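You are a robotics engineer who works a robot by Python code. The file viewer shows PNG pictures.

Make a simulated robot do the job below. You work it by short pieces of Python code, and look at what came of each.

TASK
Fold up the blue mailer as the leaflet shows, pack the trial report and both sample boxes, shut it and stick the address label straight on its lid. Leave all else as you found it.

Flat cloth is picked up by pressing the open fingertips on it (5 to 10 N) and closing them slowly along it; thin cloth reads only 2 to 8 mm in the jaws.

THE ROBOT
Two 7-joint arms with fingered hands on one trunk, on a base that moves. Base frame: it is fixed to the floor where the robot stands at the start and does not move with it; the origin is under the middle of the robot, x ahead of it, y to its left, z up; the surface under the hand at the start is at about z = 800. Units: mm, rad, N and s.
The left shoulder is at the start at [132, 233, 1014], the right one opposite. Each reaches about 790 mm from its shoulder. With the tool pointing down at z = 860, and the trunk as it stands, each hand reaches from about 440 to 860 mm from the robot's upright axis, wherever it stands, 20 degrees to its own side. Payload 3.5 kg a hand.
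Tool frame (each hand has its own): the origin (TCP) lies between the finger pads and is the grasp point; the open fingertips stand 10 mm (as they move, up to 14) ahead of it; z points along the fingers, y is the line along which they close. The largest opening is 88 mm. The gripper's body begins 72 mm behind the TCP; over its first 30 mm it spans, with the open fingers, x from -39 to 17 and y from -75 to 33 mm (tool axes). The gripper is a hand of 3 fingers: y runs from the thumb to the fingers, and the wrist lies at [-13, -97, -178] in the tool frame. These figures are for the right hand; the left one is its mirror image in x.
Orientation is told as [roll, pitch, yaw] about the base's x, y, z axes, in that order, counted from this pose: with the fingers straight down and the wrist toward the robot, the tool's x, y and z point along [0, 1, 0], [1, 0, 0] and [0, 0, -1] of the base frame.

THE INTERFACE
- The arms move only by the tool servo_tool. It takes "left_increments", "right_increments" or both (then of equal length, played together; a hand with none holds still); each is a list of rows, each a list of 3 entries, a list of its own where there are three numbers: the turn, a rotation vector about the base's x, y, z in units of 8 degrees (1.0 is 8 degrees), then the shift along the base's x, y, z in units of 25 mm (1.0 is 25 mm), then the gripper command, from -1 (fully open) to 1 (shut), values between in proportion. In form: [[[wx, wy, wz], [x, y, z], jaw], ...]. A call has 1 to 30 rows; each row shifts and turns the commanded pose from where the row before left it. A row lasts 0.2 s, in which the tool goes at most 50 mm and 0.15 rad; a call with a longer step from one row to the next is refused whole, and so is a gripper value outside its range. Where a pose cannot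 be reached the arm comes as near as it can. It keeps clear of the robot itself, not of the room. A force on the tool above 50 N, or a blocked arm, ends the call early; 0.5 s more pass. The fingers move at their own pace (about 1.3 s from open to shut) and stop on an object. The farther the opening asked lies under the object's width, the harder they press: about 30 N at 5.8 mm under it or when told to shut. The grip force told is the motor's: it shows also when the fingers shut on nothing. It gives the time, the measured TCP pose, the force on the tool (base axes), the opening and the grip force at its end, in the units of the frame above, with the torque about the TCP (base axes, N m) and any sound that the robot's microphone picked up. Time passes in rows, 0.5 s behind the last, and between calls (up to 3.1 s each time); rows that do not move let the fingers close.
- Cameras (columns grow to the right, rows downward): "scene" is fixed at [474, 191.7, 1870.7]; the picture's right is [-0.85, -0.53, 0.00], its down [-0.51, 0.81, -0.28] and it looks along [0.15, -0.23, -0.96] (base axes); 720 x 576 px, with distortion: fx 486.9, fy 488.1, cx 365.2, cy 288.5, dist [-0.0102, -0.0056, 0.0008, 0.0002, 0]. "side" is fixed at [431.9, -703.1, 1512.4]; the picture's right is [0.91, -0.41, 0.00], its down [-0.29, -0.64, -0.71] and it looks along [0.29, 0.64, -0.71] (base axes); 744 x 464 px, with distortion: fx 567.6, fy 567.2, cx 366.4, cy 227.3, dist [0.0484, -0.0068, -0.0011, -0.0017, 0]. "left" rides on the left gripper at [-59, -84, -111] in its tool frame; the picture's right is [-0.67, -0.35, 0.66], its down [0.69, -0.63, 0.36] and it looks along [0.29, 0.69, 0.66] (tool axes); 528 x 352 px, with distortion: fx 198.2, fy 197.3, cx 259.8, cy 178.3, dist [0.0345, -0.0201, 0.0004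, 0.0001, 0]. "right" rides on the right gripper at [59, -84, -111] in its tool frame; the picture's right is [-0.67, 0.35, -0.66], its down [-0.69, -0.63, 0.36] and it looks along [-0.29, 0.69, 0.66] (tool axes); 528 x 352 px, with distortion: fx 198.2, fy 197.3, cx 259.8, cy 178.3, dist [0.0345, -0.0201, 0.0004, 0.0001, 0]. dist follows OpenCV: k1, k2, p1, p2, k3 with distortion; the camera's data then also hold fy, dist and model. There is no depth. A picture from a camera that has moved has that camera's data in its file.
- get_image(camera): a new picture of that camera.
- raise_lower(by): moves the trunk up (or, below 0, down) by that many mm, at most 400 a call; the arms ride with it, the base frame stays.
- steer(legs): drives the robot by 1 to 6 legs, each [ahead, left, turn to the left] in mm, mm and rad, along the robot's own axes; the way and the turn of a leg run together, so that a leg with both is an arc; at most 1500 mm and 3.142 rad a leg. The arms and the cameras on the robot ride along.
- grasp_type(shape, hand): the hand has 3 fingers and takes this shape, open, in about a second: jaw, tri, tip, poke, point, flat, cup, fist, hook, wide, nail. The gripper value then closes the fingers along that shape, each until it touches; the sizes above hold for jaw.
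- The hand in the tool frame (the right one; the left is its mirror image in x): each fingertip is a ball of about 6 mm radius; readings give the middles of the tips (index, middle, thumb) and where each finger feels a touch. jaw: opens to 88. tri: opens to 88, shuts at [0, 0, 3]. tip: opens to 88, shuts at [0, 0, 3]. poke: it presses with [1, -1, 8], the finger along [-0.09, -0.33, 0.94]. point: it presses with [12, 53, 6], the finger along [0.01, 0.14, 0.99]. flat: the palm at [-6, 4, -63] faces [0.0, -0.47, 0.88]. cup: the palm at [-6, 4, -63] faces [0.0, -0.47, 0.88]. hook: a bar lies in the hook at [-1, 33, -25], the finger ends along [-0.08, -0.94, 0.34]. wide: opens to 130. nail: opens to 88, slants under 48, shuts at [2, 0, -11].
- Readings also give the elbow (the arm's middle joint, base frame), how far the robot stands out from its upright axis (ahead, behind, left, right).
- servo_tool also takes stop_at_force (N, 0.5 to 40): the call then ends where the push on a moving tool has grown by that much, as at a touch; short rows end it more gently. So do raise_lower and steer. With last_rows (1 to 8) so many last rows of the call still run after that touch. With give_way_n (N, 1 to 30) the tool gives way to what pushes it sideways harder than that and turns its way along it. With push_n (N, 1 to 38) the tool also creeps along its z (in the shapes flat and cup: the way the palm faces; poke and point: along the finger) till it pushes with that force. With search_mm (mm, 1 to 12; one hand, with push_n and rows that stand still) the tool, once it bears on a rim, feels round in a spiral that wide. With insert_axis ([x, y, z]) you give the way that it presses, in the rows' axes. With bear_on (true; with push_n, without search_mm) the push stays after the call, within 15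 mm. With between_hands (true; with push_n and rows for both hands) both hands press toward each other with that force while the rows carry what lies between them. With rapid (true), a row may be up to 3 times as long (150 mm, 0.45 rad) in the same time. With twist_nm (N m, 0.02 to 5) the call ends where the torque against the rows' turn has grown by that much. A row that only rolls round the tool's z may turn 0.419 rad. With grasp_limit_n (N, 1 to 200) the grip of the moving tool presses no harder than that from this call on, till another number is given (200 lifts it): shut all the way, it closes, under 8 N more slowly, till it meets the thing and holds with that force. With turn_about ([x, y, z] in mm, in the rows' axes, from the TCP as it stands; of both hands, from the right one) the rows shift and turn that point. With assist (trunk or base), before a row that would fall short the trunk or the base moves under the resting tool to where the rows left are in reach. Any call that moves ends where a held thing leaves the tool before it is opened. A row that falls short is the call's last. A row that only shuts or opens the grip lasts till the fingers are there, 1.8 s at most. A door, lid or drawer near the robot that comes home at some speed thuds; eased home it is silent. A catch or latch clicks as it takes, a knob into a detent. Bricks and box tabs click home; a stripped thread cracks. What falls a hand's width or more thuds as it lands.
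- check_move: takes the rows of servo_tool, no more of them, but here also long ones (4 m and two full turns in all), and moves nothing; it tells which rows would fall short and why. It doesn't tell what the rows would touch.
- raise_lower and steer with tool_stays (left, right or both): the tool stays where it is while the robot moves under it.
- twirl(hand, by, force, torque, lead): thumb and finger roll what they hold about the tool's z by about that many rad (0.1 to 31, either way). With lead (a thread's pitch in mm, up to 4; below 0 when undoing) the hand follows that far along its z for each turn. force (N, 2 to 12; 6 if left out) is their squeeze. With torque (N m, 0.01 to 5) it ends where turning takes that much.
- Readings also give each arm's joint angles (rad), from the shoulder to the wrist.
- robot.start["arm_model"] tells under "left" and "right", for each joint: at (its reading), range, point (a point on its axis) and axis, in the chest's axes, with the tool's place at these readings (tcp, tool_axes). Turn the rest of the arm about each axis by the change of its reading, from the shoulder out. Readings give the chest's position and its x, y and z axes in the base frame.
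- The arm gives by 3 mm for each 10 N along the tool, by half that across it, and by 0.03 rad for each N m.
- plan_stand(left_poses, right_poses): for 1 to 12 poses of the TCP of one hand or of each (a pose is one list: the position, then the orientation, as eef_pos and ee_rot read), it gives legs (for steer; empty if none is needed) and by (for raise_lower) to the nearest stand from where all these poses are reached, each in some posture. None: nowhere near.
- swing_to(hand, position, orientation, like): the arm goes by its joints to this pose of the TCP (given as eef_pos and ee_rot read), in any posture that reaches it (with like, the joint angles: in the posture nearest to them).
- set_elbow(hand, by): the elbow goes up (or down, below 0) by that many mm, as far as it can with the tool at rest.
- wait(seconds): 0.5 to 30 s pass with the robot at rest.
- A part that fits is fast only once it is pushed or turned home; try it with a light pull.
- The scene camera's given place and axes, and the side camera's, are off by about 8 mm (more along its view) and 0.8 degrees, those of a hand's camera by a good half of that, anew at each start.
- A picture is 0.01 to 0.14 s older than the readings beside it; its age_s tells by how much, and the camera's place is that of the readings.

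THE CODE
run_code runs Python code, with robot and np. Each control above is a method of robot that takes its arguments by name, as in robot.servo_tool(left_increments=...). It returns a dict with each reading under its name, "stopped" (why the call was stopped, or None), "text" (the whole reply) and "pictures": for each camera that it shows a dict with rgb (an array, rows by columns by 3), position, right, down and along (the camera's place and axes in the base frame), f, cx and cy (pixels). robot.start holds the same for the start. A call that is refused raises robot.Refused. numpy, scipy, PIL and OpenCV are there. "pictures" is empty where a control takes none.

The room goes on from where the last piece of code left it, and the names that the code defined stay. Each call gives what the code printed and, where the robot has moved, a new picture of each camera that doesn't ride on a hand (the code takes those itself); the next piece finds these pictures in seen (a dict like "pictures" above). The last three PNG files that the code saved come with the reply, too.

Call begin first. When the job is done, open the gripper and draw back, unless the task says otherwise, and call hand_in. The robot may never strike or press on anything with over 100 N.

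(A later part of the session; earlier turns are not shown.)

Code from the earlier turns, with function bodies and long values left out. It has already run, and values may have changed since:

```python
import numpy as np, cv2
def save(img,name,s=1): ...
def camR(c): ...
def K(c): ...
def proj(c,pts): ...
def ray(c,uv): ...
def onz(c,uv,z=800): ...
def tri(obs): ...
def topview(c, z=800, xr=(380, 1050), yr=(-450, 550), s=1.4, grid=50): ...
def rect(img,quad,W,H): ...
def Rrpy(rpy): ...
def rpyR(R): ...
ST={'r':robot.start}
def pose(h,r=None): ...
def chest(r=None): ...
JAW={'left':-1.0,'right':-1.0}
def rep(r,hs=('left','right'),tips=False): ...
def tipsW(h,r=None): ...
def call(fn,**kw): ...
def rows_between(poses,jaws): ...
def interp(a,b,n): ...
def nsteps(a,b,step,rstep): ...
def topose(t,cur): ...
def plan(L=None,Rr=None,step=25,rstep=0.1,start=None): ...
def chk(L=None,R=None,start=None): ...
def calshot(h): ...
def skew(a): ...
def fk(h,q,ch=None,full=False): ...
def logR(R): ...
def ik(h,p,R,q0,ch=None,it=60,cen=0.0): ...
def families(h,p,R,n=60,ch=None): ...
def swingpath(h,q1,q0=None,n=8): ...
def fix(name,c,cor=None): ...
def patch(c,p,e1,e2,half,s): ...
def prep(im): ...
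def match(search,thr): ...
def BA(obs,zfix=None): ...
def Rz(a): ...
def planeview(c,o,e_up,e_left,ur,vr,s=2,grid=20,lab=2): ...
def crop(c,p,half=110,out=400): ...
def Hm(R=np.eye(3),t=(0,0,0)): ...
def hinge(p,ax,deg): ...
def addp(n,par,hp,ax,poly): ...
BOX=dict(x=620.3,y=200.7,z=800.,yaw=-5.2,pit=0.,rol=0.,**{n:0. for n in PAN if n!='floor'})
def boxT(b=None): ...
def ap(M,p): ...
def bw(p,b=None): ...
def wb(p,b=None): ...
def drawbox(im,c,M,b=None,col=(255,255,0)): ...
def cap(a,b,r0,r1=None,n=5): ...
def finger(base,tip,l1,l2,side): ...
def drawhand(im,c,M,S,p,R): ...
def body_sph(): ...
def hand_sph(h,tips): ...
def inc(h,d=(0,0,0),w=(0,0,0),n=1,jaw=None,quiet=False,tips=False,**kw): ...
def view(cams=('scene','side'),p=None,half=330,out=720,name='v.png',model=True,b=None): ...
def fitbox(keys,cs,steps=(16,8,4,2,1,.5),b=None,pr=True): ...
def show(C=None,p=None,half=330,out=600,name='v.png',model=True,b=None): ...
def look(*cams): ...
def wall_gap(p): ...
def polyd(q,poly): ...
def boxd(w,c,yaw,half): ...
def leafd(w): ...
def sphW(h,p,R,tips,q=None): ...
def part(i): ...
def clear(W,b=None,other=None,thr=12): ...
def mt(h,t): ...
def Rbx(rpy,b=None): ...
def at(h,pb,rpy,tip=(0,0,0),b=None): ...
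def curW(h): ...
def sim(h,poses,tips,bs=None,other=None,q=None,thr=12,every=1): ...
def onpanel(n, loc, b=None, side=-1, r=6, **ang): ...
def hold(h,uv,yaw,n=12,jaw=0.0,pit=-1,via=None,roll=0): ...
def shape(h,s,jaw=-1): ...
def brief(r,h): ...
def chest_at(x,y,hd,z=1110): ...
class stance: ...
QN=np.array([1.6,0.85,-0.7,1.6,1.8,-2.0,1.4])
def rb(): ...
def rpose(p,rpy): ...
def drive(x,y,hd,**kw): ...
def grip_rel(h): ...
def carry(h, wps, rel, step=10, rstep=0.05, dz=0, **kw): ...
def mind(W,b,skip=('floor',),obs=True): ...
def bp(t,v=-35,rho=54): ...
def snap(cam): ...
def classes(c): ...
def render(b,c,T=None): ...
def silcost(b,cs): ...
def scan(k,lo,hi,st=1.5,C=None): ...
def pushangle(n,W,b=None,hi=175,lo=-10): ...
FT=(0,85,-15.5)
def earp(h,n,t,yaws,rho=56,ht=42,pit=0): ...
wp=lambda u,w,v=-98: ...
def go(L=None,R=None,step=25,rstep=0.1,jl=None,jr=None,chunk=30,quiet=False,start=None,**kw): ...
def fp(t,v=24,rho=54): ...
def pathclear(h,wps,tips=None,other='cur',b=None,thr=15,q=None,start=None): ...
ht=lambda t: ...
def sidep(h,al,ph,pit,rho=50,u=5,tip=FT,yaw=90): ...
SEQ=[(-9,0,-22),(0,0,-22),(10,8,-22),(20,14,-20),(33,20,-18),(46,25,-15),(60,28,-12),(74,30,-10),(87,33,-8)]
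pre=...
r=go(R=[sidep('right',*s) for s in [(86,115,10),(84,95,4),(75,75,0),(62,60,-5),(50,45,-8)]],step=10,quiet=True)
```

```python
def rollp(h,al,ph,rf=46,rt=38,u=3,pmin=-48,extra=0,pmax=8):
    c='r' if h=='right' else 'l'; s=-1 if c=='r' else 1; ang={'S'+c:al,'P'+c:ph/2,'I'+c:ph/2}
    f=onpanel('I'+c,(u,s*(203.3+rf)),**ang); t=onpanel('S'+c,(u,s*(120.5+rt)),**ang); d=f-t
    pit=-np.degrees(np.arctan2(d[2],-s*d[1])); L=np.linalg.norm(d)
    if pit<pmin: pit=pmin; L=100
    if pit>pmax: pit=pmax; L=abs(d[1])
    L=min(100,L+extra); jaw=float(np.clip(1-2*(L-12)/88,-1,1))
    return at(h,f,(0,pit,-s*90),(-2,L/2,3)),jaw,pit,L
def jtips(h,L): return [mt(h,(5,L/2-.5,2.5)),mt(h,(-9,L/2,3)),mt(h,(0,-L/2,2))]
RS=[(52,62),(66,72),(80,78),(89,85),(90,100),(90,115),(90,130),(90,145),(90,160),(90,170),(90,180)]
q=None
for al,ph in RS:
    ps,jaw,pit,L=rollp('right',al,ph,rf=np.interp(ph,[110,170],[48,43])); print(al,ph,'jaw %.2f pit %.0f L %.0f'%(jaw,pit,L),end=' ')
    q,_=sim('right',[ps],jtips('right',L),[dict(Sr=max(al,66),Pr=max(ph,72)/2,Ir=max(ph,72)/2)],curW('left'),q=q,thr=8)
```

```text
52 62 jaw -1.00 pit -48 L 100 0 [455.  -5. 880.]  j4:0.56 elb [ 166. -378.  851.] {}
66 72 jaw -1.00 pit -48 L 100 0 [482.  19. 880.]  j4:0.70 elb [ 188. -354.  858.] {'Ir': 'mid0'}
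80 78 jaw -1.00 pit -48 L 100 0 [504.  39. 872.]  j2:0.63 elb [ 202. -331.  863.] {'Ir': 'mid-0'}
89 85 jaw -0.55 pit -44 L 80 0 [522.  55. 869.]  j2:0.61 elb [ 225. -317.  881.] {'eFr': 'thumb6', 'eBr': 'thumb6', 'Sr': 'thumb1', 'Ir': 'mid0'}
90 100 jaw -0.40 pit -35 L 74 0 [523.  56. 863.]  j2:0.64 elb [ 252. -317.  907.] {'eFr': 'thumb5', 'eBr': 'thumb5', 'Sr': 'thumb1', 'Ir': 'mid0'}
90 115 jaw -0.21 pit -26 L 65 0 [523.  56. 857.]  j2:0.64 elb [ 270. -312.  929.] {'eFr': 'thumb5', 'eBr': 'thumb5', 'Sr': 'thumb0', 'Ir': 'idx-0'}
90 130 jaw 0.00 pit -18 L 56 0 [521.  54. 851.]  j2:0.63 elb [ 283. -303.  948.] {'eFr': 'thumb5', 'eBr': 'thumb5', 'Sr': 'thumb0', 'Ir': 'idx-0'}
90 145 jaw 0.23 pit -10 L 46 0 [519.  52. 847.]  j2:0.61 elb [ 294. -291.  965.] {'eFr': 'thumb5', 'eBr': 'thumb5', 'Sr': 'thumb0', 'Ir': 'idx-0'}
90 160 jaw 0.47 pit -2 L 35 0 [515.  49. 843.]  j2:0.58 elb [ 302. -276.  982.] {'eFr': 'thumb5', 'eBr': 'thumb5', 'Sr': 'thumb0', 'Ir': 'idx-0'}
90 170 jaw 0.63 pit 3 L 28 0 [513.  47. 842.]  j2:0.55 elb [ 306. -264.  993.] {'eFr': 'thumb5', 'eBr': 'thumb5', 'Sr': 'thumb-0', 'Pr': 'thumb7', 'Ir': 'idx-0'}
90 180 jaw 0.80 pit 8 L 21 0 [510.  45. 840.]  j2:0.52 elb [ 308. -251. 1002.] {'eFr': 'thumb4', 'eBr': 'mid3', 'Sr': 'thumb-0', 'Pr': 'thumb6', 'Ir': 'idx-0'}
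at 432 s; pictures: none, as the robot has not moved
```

```python
def gojaw(h,items,step=6,rstep=0.07,**kw):
    cur=pose(h); poses=[cur]; jaws=[]
    for ps,j in items:
        n=nsteps(poses[-1],ps,step,rstep); j0=jaws[-1] if jaws else JAW[h]
        poses+=interp(poses[-1],ps,n); jaws+=list(np.linspace(j0,j,n+1)[1:]) if abs(j-j0)/n*44>=3.2 else [j0]*(n//2)+[j]*(n-n//2)
    rows=rows_between(poses,jaws)
    for i in range(0,len(rows),30):
        r=call('servo_tool',**{h+'_increments':rows[i:i+30]},**kw); r['bad']=bool(r['stopped']) or 'out of reach' in r['text']; JAW[h]=float(rows[i:i+30][-1][2])
        if r['bad']: break
    if r['bad']: rep(r,(h,))
    return r
def snd(r):
    for ln in r['text'].split('\n'):
        if any(k in ln.lower() for k in('sound','click','thud','crack','hear')): print('  >>',ln)
def roll(h,seq,**kw):
    it=[rollp(h,al,ph,rf=np.interp(ph,[110,170],[48,43]),**kw)[:2] for al,ph in seq]
    r=gojaw(h,it,grasp_limit_n=20); print(seq[-1],brief(r,h),'w',r[h+'_grip_width'],'g',r[h+'_finger_force'],'tips',wb(tipsW(h)).round().tolist()); snd(r); return r
go(R=at('right',(5,-215,135),(0,-20,90),FT),quiet=True)
shape('right','jaw')
p0=rollp('right',48,58)[0]; o=pathclear('right',[p0]); r=go(R=p0,step=15)
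for seq in [[(66,72),(80,78)],[(89,85),(90,100)],[(90,115),(90,130)],[(90,145)]]:
    if r['bad']: break
    r=roll('right',seq)
BOX.update(Sr=90,Pr=72,Ir=72)
look('scene','side','left','right'); show(out=500,half=170,p=bw([0,-80,60]))
```

```text
right path: {} joint (0.21, 4)  
R [444.6 -12.4 877.9] [ -0.1 -48.1  41.8] F [ 0.  -0.9  0.1] w 80.2 g 0.0 elb [ 155. -388.  853.] 
  > left_touch: [-, [7.2, 48.1, 10.6], [-3.6, -52.5, 7.4]]
(80, 78) F [-0.1 -0.1 -0.5]  [-, [-8.8, 47.3, 8.3], -] w 79.5 g 0.0 tips [[-2.0, -92.0, 106.0], [11.0, -92.0, 106.0], [2.0, -158.0, 33.0]]
(90, 100) F [ 0.3 -4.5  3.9]  [[4.6, 33.7, 8.4], -, [-1.4, -32.4, 5.8]] w 69.2 g 4.9 tips [[-4.0, -68.0, 81.0], [8.0, -66.0, 83.0], [1.0, -130.0, 39.0]]
(90, 130) F [-0.1 -1.9  2.6]  [[5.0, 29.9, 6.8], -, [0.1, -28.1, 4.0]] w 56.2 g 4.9 tips [[-4.0, -66.0, 58.0], [10.0, -65.0, 59.0], [-0.0, -129.0, 39.0]]
(90, 145) F [1.1 2.5 1. ]  [[5.1, 28.4, 7.7], [-9.2, 27.8, 6.4], [0.6, -19.7, 5.1]] w 46.3 g 4.9 tips [[-5.0, -74.0, 46.0], [10.0, -75.0, 48.0], [1.0, -131.0, 37.0]]
at 444 s; pictures: scene, side, v.png
```

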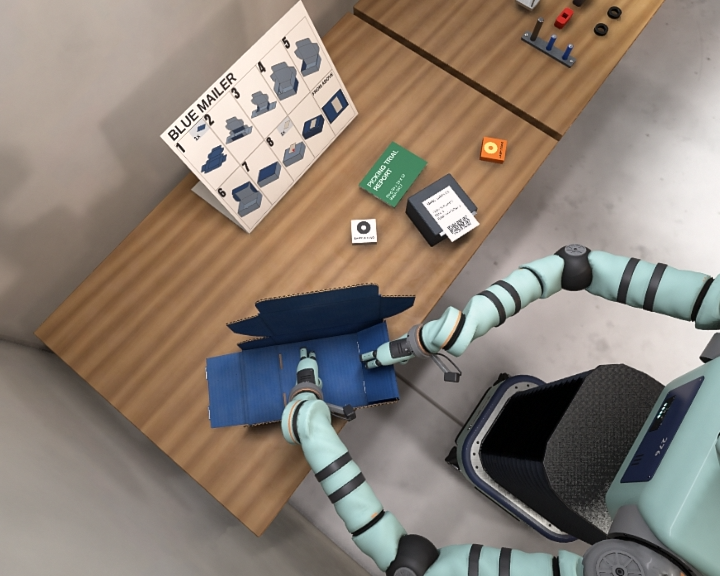

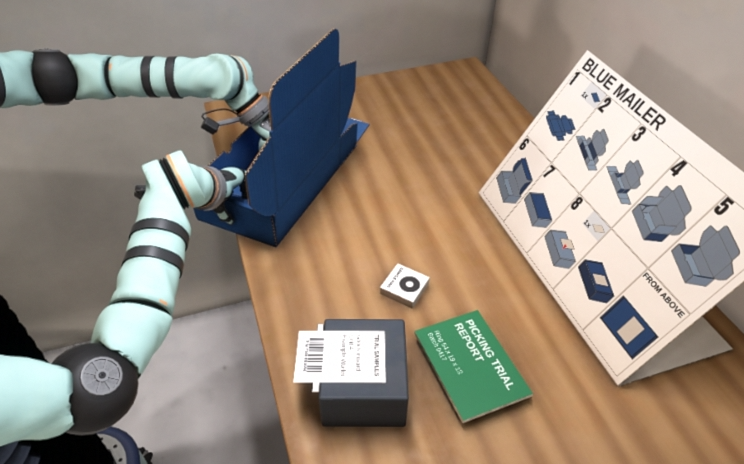

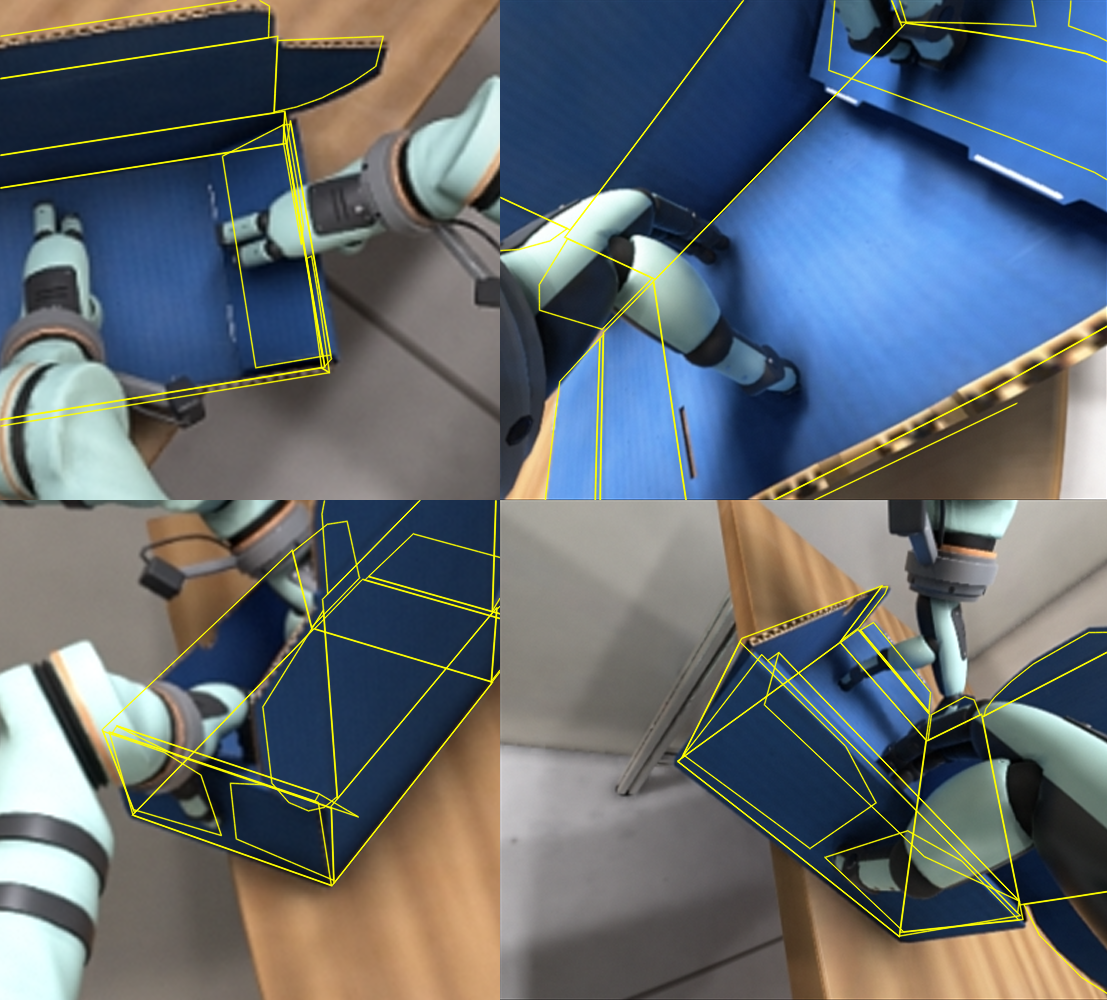

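```python
for seq in [[(90,160)],[(90,170)]]:
    r=roll('right',seq)
    if r['bad']: break
r=call('wait',seconds=1.5); print(brief(r,'right'),r['right_grip_width'],r['right_finger_force'],wb(tipsW('right')).round().tolist()); snd(r)
BOX.update(Sr=90,Pr=82,Ir=82)
look('scene','side','left','right'); show(out=500,half=170,p=bw([0,-80,60]))
```

```text
(90, 160) F [-0.7 -1.5 -0.3]  [[5.2, 18.8, 6.1], [-9.1, 18.4, 5.7], [-0.5, -15.1, 2.1]] w 33.3 g 10.7 tips [[-3.0, -86.0, 39.0], [11.0, -85.0, 39.0], [3.0, -129.0, 39.0]]
(90, 170) F [ 2.  -2.6  0. ]  [[5.2, 12.6, 4.5], [-10.3, 12.1, 5.3], [-0.4, -10.1, 2.7]] w 19.9 g 19.7 tips [[-3.0, -100.0, 38.0], [10.0, -100.0, 40.0], [1.0, -129.0, 42.0]]
F [ 2.4 -1.2  0.1]  [[5.1, 12.2, 5.0], [-8.7, 12.1, 4.3], [-0.1, -9.3, 1.6]] 17.9 9.4 [[-3.0, -100.0, 39.0], [10.0, -100.0, 41.0], [1.0, -130.0, 43.0]]
at 448 s; pictures: scene, side, v.png
```

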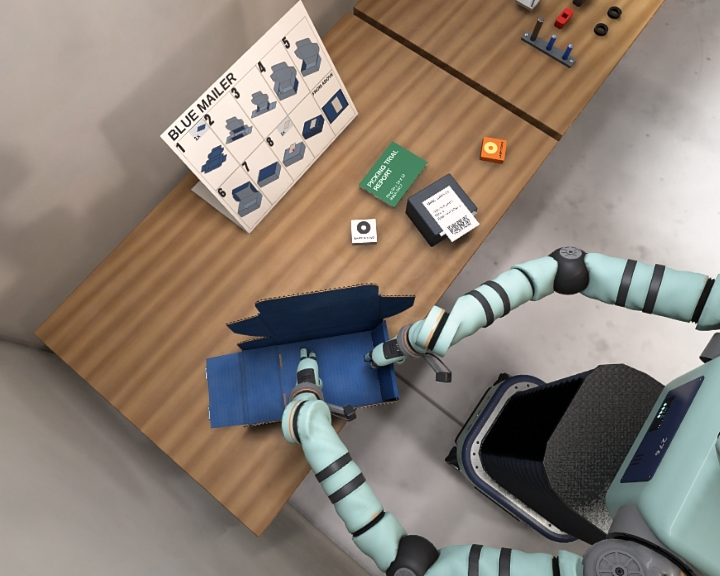

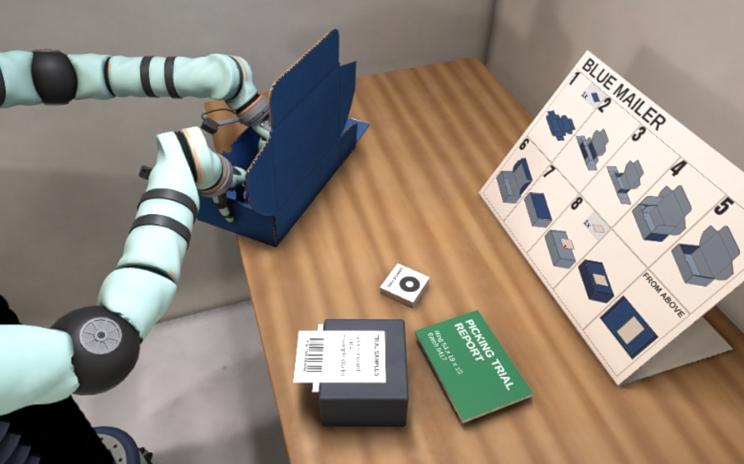

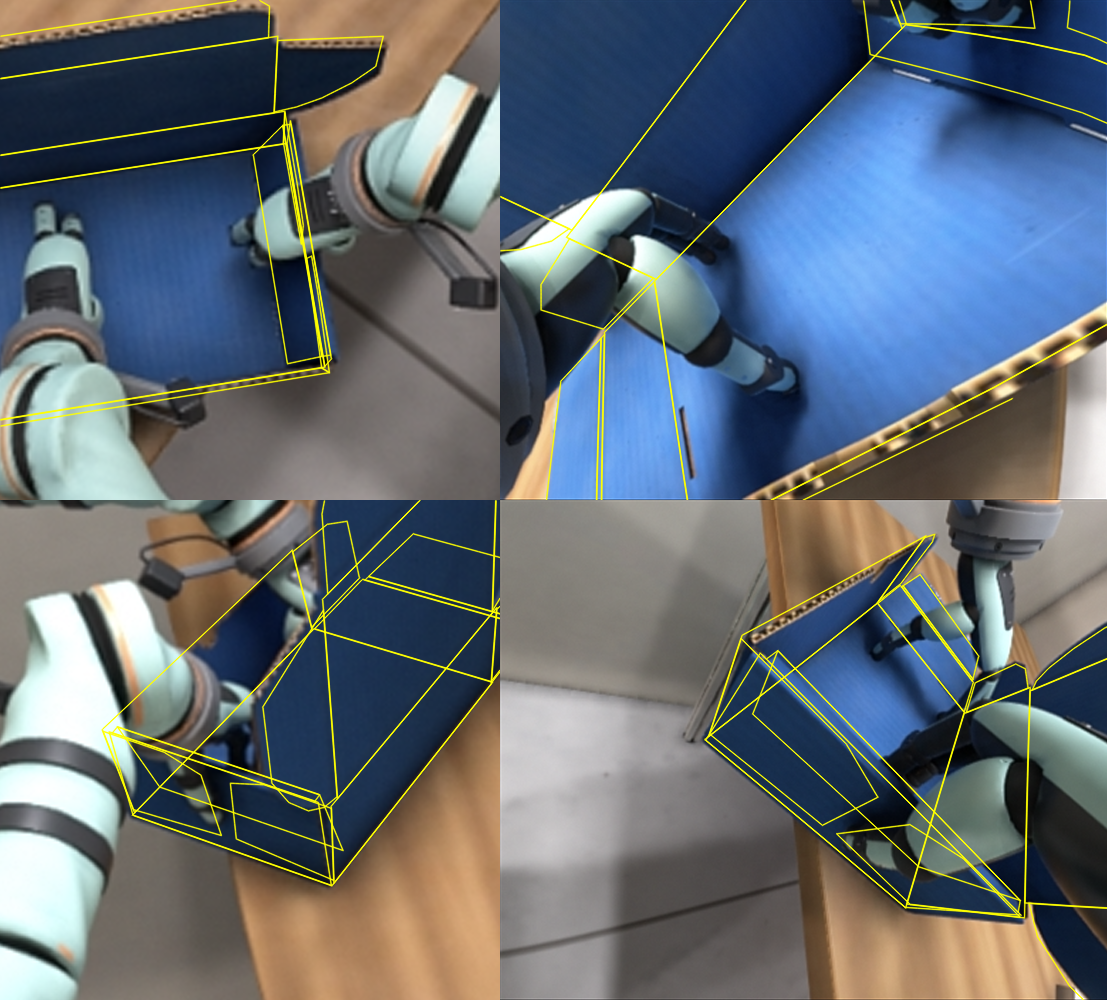

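```python
ps=rollp('right',90,180,rf=43,pmax=4)[0]
r=gojaw('right',[(ps,1.0)],step=2,grasp_limit_n=25); print(brief(r,'right'),r['right_grip_width'],r['right_finger_force'],wb(tipsW('right')).round().tolist()); snd(r)
r=call('wait',seconds=1.5); print(brief(r,'right'),r['right_grip_width'],r['right_finger_force'],wb(tipsW('right')).round().tolist()); snd(r)
BOX.update(Sr=90,Pr=90,Ir=90)
look('scene','side','left','right'); show(out=500,half=170,p=bw([0,-80,60]),model=False)
```

```text
F [1.9 2.4 8.1]  [[5.2, 11.7, 3.2], [-12.1, 13.1, 6.0], [0.8, -10.0, 2.2]] 17.1 25.4 [[-5.0, -100.0, 39.0], [10.0, -99.0, 41.0], [0.0, -128.0, 42.0]]
F [2.3 2.4 8.4]  [[5.3, 11.5, 3.8], [-9.7, 12.7, 7.0], [0.2, -10.2, 1.8]] 16.8 25.0 [[-4.0, -100.0, 39.0], [11.0, -100.0, 40.0], [1.0, -128.0, 42.0]]
at 450 s; pictures: scene, side, v.png
```

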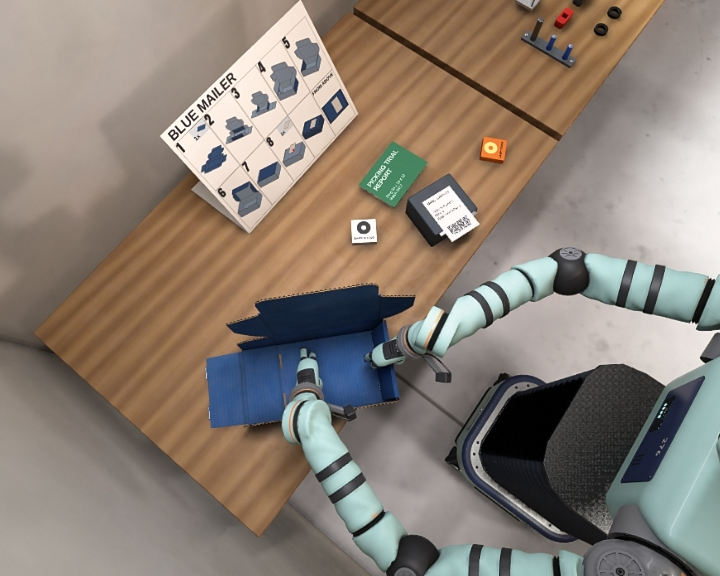

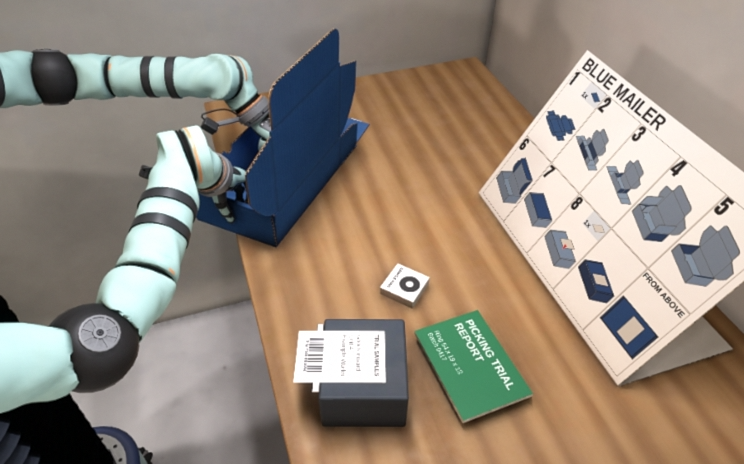

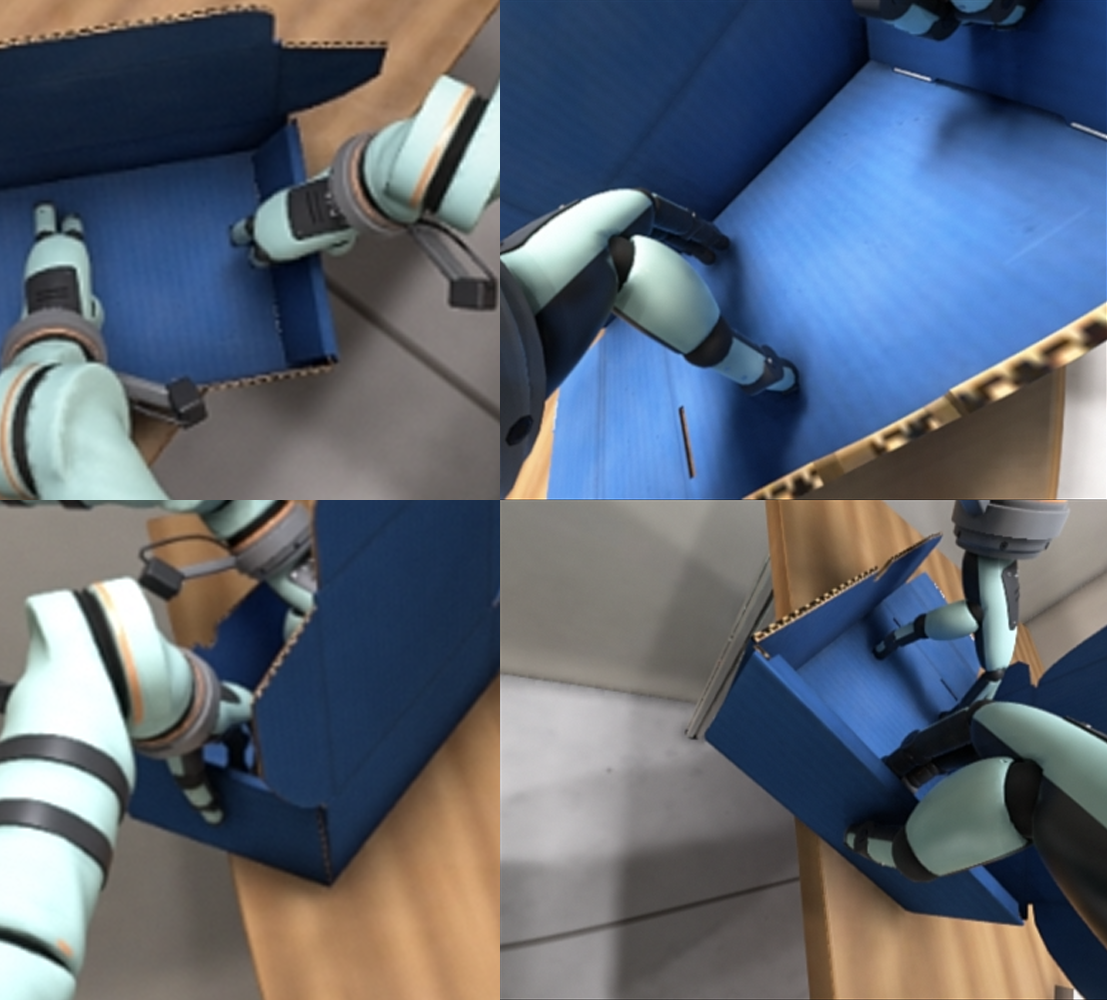

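```python
def st(r,h='right'):
    print(brief(r,h),'w',r[h+'_grip_width'],'g',r[h+'_finger_force'],wb(tipsW(h)).round().tolist()); snd(r)
r=inc('right',n=2,jaw=0.35,quiet=True); st(r)
r=go(R=at('right',(3,-114,33),(0,8,90)),step=3,quiet=True,stop_at_force=6); st(r)
r=inc('right',n=3,jaw=1,grasp_limit_n=40,quiet=True); st(r)
r=inc('right',Rz(BOX['yaw'])@[0,-2,2.5],n=3,quiet=True); st(r)
look('scene','side','left','right'); show(out=500,half=170,p=bw([0,-80,60]),model=False)
```

```text
F [-0.1  2.2  0.2]  [[5.2, 18.4, 5.2], [-8.8, 18.6, 6.3], -] w 31.0 g 0.1 [[-4.0, -94.0, 37.0], [10.0, -94.0, 38.0], [1.0, -137.0, 41.0]]
F [-1.   1.7  2.4]  [[5.0, 15.9, 5.2], [-9.0, 15.8, 4.9], -] w 29.1 g 0.1 [[-1.0, -95.0, 26.0], [11.0, -96.0, 25.0], [3.0, -136.0, 31.0]]
F [ 0.2 -8.6 -0.1]  [[5.5, 6.8, 1.8], [-9.0, 4.7, 1.3], [0.1, -3.9, -0.6]] w 12.0 g 30.0 [[-1.0, -109.0, 26.0], [12.0, -108.0, 27.0], [3.0, -125.0, 29.0]]
  >> heard: click, click
F [-0.  -4.8 -2.9]  [[4.8, 5.9, 1.6], [-9.4, 5.9, 1.3], [0.3, -4.3, 0.1]] w 11.6 g 30.5 [[-2.0, -109.0, 26.0], [12.0, -108.0, 27.0], [2.0, -125.0, 29.0]]
at 458 s; pictures: scene, side, v.png
```

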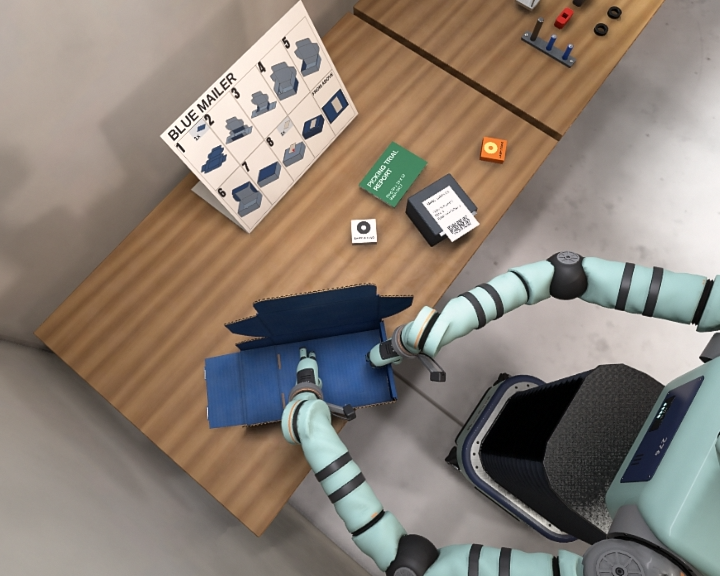

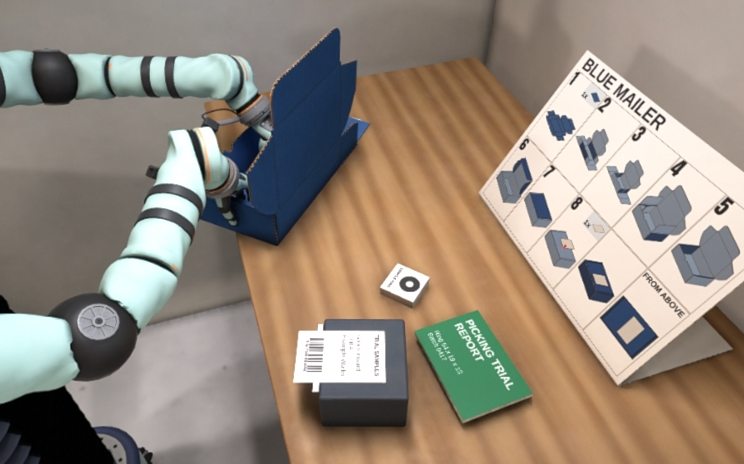

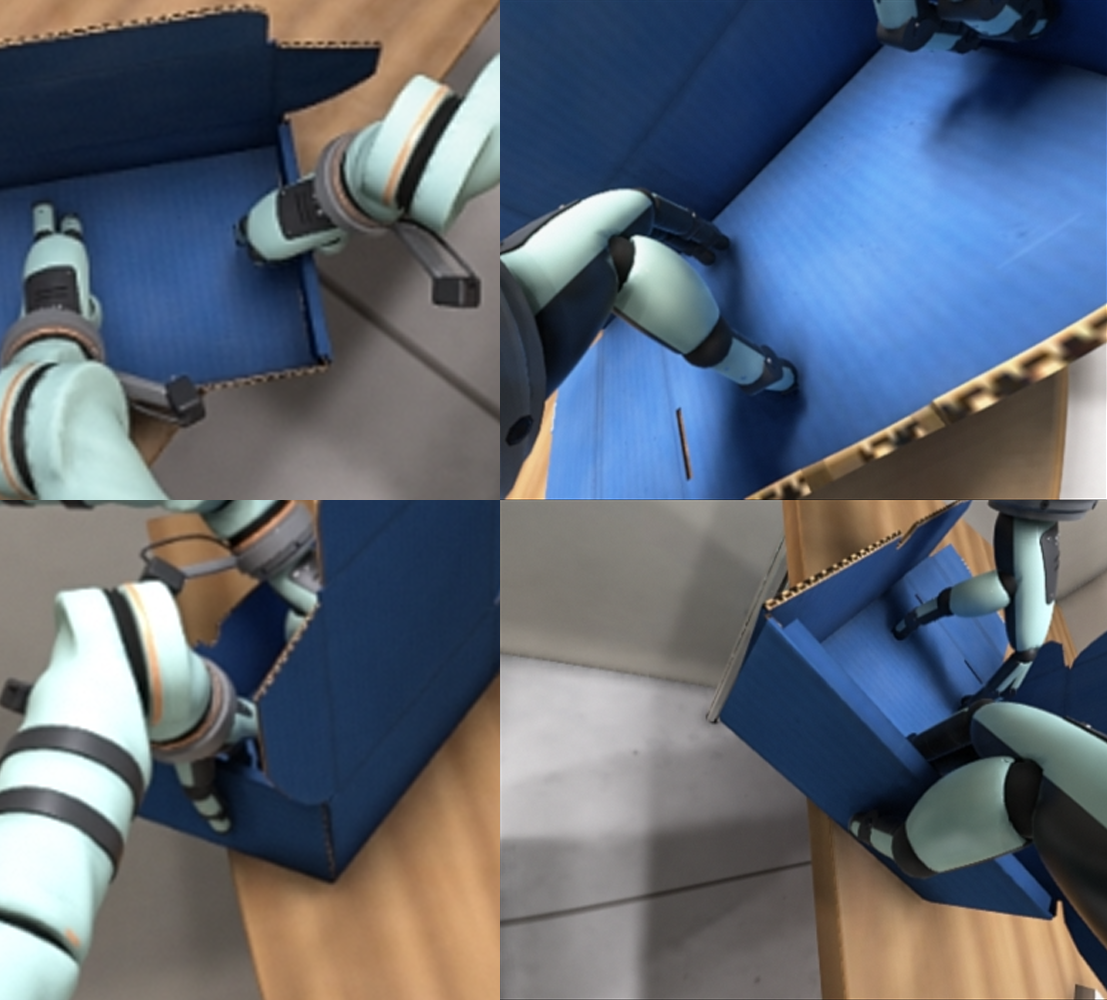

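```python
r=inc('right',n=2,jaw=0.2,quiet=True); st(r)
look('scene','side','left','right'); fitbox(['x','y','yaw','B','F','Sr','lid'],ST['C'],steps=(2,1,.5)); show(out=450,half=260)
B0=dict(BOX)
for (bx,by,byw),stn in [((590,-20,45),(-45,-80,0,1110)),((590,-20,55),(-45,-60,5,1110)),((590,0,60),(-45,-80,8,1110))]:
    BOX.update(x=bx,y=by,yaw=byw); print('---',bx,by,byw,stn)
    with stance(*stn):
        q,WR=sim('right',[at('right',(0,-45,12),(0,-1,-3))],'open',q=QN,thr=-5)
        ps=[earp('left','eBl',-22,(-135,-100,-82)),earp('left','eBl',90,(-135,-100,-82)),earp('left','eFl',-22,(-66,-88,-105)),at('left',(0,295,40),(0,-10,-92),FT),sidep('left',0,0,-22),sidep('left',46,25,-15),rollp('left',52,62)[0],rollp('left',90,180)[0]]
        sim('left',ps,'flat',None,WR,q=QN,thr=-20)
BOX.update(B0)
```

```text
F [ 0.5  1.3 -0.9]  w 35.1 g 0.1 [[-2.0, -95.0, 22.0], [12.0, -94.0, 23.0], [4.0, -141.0, 30.0]]
{'x': 601.5, 'y': 124.2, 'z': 800.0, 'yaw': -48.1, 'F': 85.0, 'B': 85.5, 'lid': 3.0, 'eFr': 88.5, 'eBr': 90.0, 'Sr': 86.5, 'Pr': 90.0, 'Ir': 90.0}
--- 590 -20 45 (-45, -80, 0, 1110)
0 [622. -52. 812.]  j2:0.64 elb [ 323. -297.  988.] {}
0 [551. 262. 826.]  j5:0.66 elb [ 279.  318. 1001.] {}
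1 [473. 158. 832.]  j4:0.70 elb [181. 381. 950.] {}
2 [313.  49. 825.] IKFAIL j2:0.00 elb [ 13.  39. 823.] {}
3 [326. 248. 810.]  j4:0.31 elb [ 56. 215. 803.] {}
4 [363. 214. 748.]  j2:0.21 elb [ 84. 119. 804.] {}
5 [397. 180. 870.]  j4:0.29 elb [128. 191. 814.] {}
6 [455. 117. 878.]  j2:0.12 elb [126.  84. 822.] {}
7 [508.  63. 837.]  j2:0.30 elb [226. 104. 870.] {}
--- 590 -20 55 (-45, -60, 5, 1110)
0 [627. -46. 812.]  j2:0.78 elb [ 339. -295.  977.] {}
0 [503. 251. 826.]  j5:0.75 elb [214. 375. 967.] {}
1 [443. 135. 832.]  j4:0.56 elb [170. 390. 937.] {}
2 [305.  -0. 825.]  j4:0.12 elb [163. 268. 849.] {}
3 [284. 198. 810.]  j4:0.05 elb [-48. 443. 948.] {}
4 [326. 171. 748.]  j4:0.29 elb [-56. 391. 885.] {}
5 [365. 144. 870.]  j4:0.11 elb [ 61. 405. 896.] {}
6 [433.  91. 878.]  j4:0.33 elb [ 33. 332. 835.] {}
7 [495.  48. 837.]  j2:0.76 elb [238. 258. 905.] {}
--- 590 0 60 (-45, -80, 8, 1110)
0 [629. -23. 812.]  j2:0.75 elb [ 353. -282.  982.] {}
0 [479. 263. 826.]  j5:0.76 elb [182. 374. 965.] {}
1 [430. 142. 832.]  j4:0.54 elb [143. 383. 937.] {}
2 [304.  -5. 825.]  j4:0.14 elb [147. 251. 847.] {}
3 [266. 190. 810.]  j4:0.02 elb [-83. 408. 930.] {}
4 [310. 167. 748.]  j4:0.27 elb [-90. 352. 873.] {}
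5 [351. 144. 870.]  j4:0.08 elb [ 33. 375. 880.] {}
6 [424.  97. 878.]  j4:0.32 elb [  6. 299. 826.] {}
7 [489.  59. 837.]  j2:0.70 elb [216. 239. 895.] {}
at 460 s; pictures: scene, side, v.png
```

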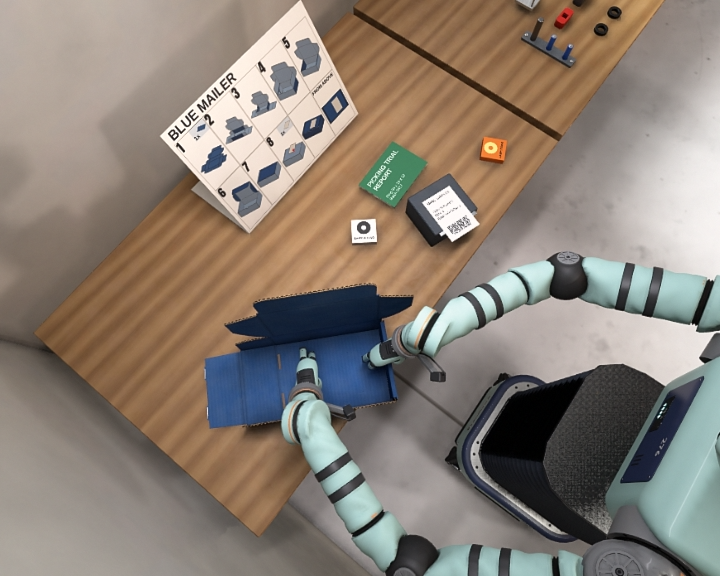

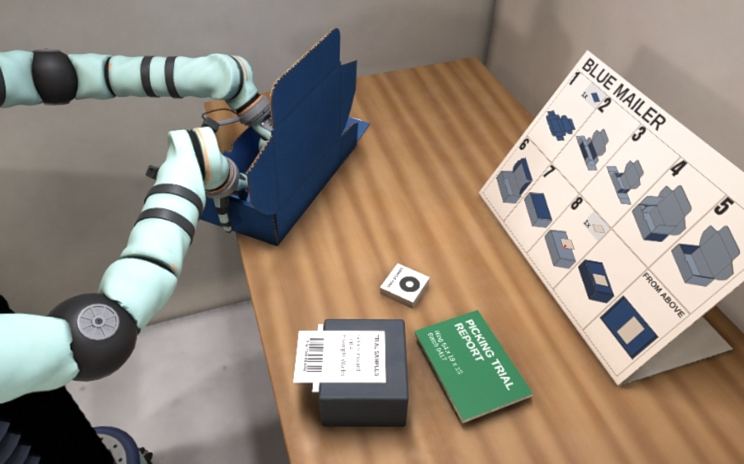

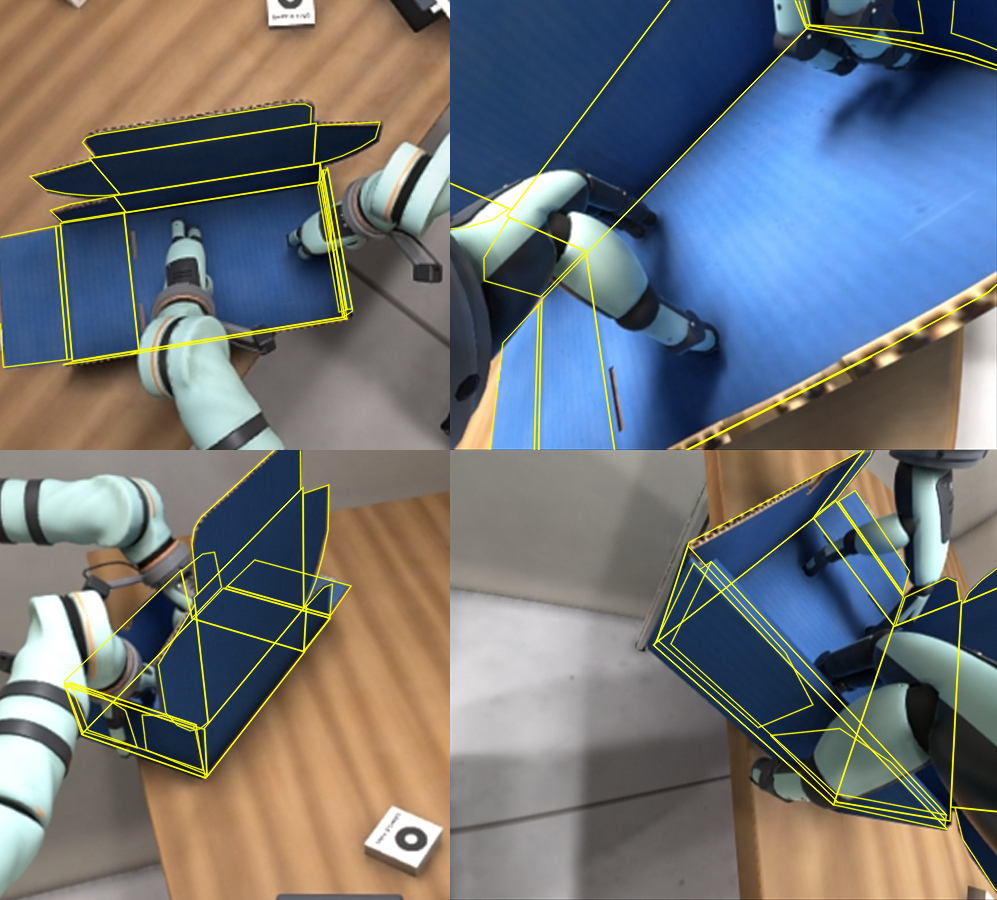

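```python
BOX.update(Sr=89,x=600.5)
inc('right',(0,0,100),n=5,quiet=True)
ps=[at('right',(-10,-220,170),(0,0,80)),rpose((500,-270,1030),(0,0,15))]
pathclear('right',ps); go(R=ps)
inc('left',(0,0,30),n=2,quiet=True); inc('left',n=1,jaw=0.1,quiet=True)
ps=[at('left',(-15,45,110),(0,0,0)),at('left',(-85,45,112),(0,0,0)),at('left',(-85,45,55),(0,0,0))]
pathclear('left',ps); go(L=ps,step=18)
r=inc('left',n=2,jaw=1,grasp_limit_n=25,tips=True)
REL=grip_rel('left'); print(REL[0])
WPS=[(610,90,-25),(610,40,5),(603,-5,38)]
pathclear('left',[at('left',REL[0],REL[1],b=dict(BOX,x=a,y=b,yaw=c)) for a,b,c in WPS],b=dict(BOX,z=0))
```

```text
right path: {} joint (0.35, 4)  
R [ 438.4 -358.4 1031. ] [-0.1 -0.1 11.1] F [-0.1  0.3 -0.1] w 35.2 g 0.1 elb [ 161. -568. 1085.] 
  > left_touch: [-, [8.3, 46.9, 8.9], [-2.5, -50.6, 7.5]]
left path: {} joint (0.9, 5)  gap 154
L [576.1 218.5 855.8] [ -0.2   0.2 -48.1] F [-0.1 -0.4  0.1] w 39.0 g 0.1 elb [ 248.  397. 1026.] gap 159
L [576.1 218.6 855.5] [ -0.2   0.1 -48.1] F [ 0.1  0.5 -0.3] w 0.1 g 24.8 elb [ 247.  391. 1024.] gap 166
   tips [[574.7, 213.5, 852.9], [584.4, 220.6, 852.2], [571.4, 223.2, 853.1]]
  > left_touch: [[-5.9, -0.2, 3.3], [7.4, 0.7, 2.8], [0.6, -2.7, 2.4]]
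[-86.60530974  44.82085819  55.5       ]
left path: {} joint (0.06, 7)  gap 152
at 475 s; pictures: scene, side
```

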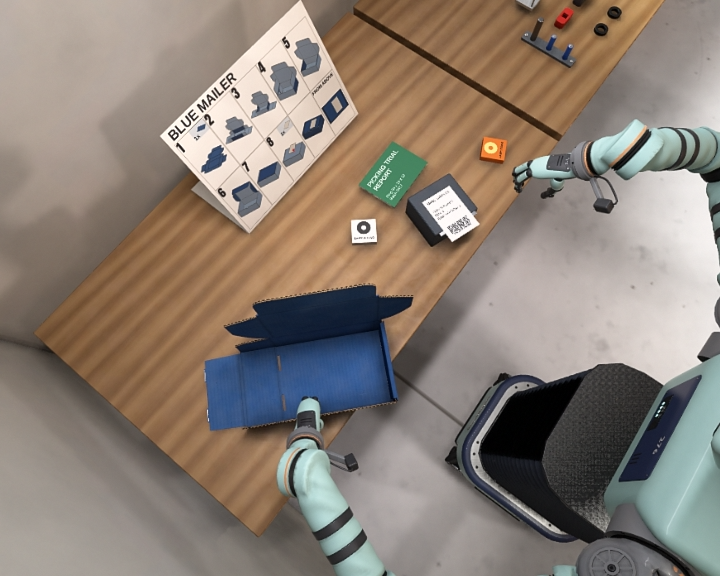

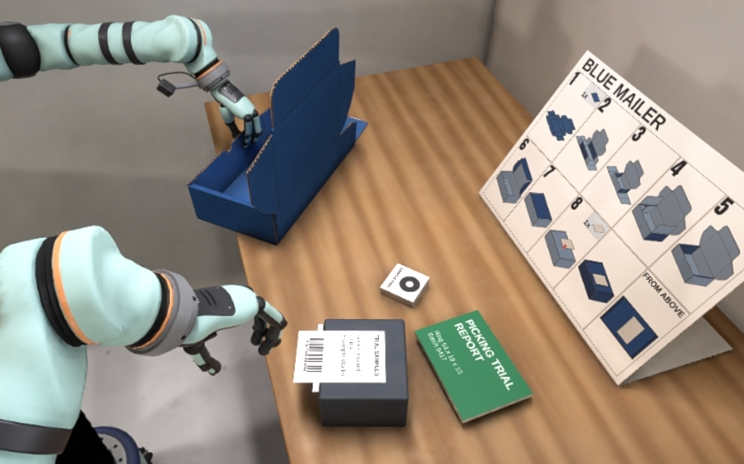

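```python
r=carry('left',WPS,REL)
fitbox(['x','y','yaw'],look('scene','side','left'),steps=(8,4,2,1)); show(out=500)
```

```text
L [506.9 -25.4 854.5] [ 0.1 -0.2 37.8] F [-0.4 -0.2  0.5] w 0.1 g 25.0 elb [ 340.  203. 1013.] gap 349
  > left_touch: [[-4.8, -1.2, 3.7], [7.9, 0.1, 3.5], [-0.1, -3.6, 2.0]]
expect [602.8  -7.7  37.8]
{'x': 602.8, 'y': -13.7, 'z': 800.0, 'yaw': 35.8, 'F': 85.0, 'B': 85.5, 'lid': 3.0, 'eFr': 88.5, 'eBr': 90.0, 'Sr': 89.0, 'Pr': 90.0, 'Ir': 90.0}
at 487 s; pictures: scene, side, v.png
```

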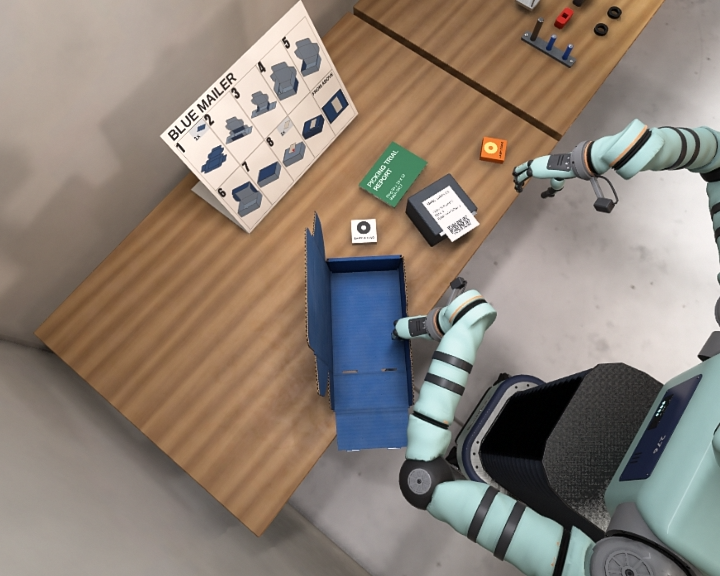

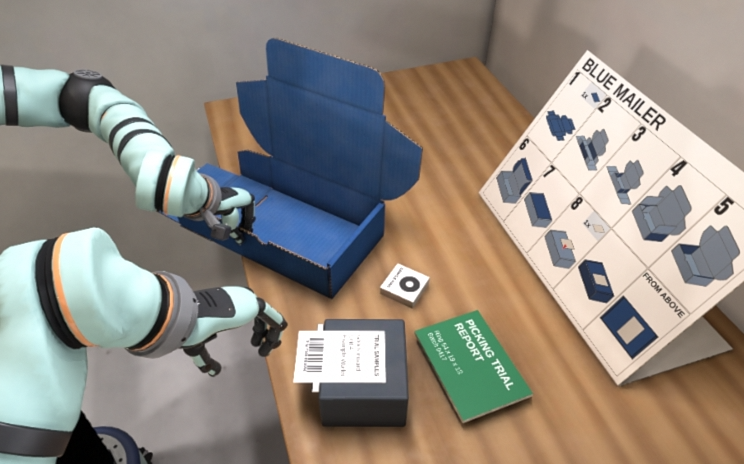

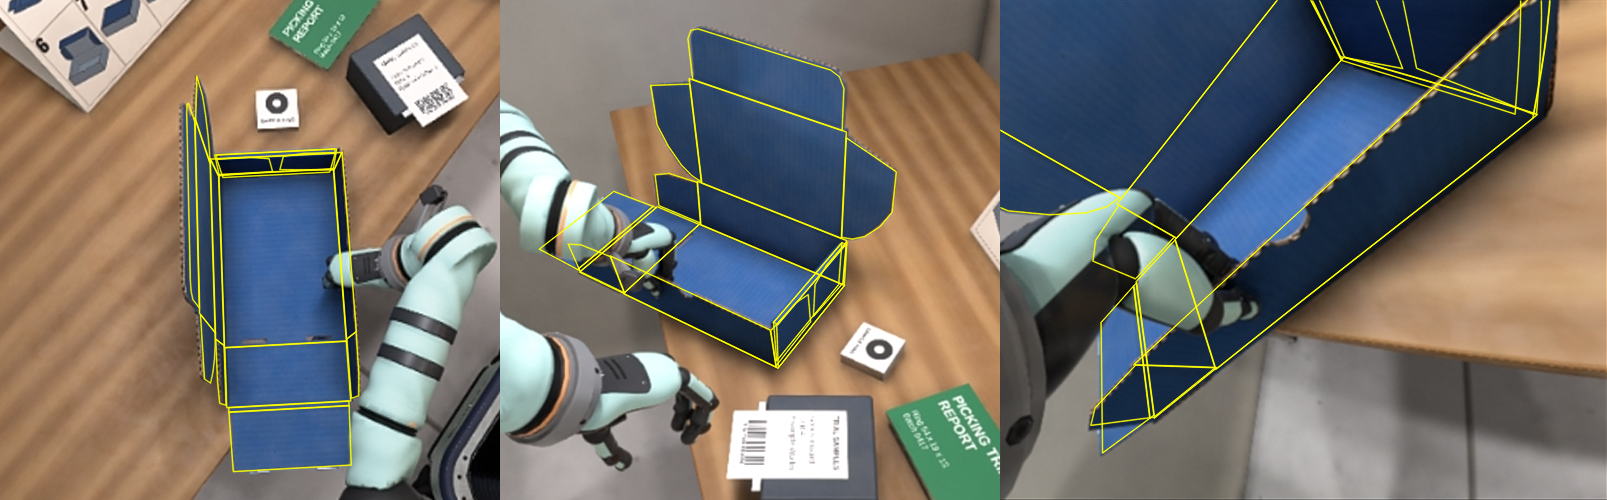

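```python
inc('left',n=2,jaw=0.1,quiet=True); inc('left',(0,0,70),n=4,quiet=True)
ps=[((490,150,960),(0,0,-10)),at('left',(20,290,150),(0,0,-85))]
pathclear('left',ps); go(L=ps); shape('left','flat')
fitbox(['x','y','yaw','B','F','lid'],look('scene','side','left','right'),steps=(2,1,.5))
via=[((520,-200,1010),(0,0,25)),at('right',(-5,-45,125),(0,-1,-3))]
pathclear('right',via+[at('right',(0,-45,30),(0,-1,-3))],tips=jtips('right',92))
hold('right',(0,-45),-3,n=20,jaw=-0.8,via=via)
YB=(-135,-100,-82); YF=(-66,-88,-105)
preB=[at('left',(70,232,110),(0,0,-110),FT),at('left',(105,225,75),(0,0,-128),FT),earp('left','eBl',-22,YB)]
pathclear('left',preB); chk(L=preB+[earp('left','eBl',t,YB) for t in(45,90,130)])
```

```text
left path: {} joint (0.08, 7)  gap 103
ELBOW NEAR WALL
L [451.7 233.6 951. ] [ -0.1  -0.2 -48.9] F [ 0.5 -0.1  0.5] w 39.4 g 0.0 elb [ 147.  466. 1128.] gap 96
{'x': 602.8, 'y': -14.2, 'z': 800.0, 'yaw': 35.9, 'F': 85.0, 'B': 85.5, 'lid': 1.5, 'eFr': 88.5, 'eBr': 90.0, 'Sr': 89.0, 'Pr': 90.0, 'Ir': 90.0}
right path: {} joint (0.42, 4)  
R [628.4 -51.2 810.7] [ 0.2 -1.6 32.9] F [-1.2 -0.4 20.9] w 80.5 g 0.1 elb [ 306. -272.  998.] 
   tips [[663.7, -22.1, 808.1], [671.8, -35.1, 808.9], [589.7, -77.4, 807.7]]
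  > right_touch: [-, [-9.0, 46.8, 9.4], [0.8, -48.0, 7.3]]
left path: {} joint (0.27, 4) IKFAIL gap 96
left hand would fall short: row 3 (row 3: the arm is stretched; short by 46.0 mm and 0.087 rad; another posture of the arm reaches the last pose; with assist the robot looks for a place from which the rows are in reach)
left fingertips at the last pose, as now bent (base frame): [[572.0, 78.0, 849.0], [593.0, 81.0, 849.0], [534.0, 83.0, 873.0]]
at 504 s; pictures: scene, side
```

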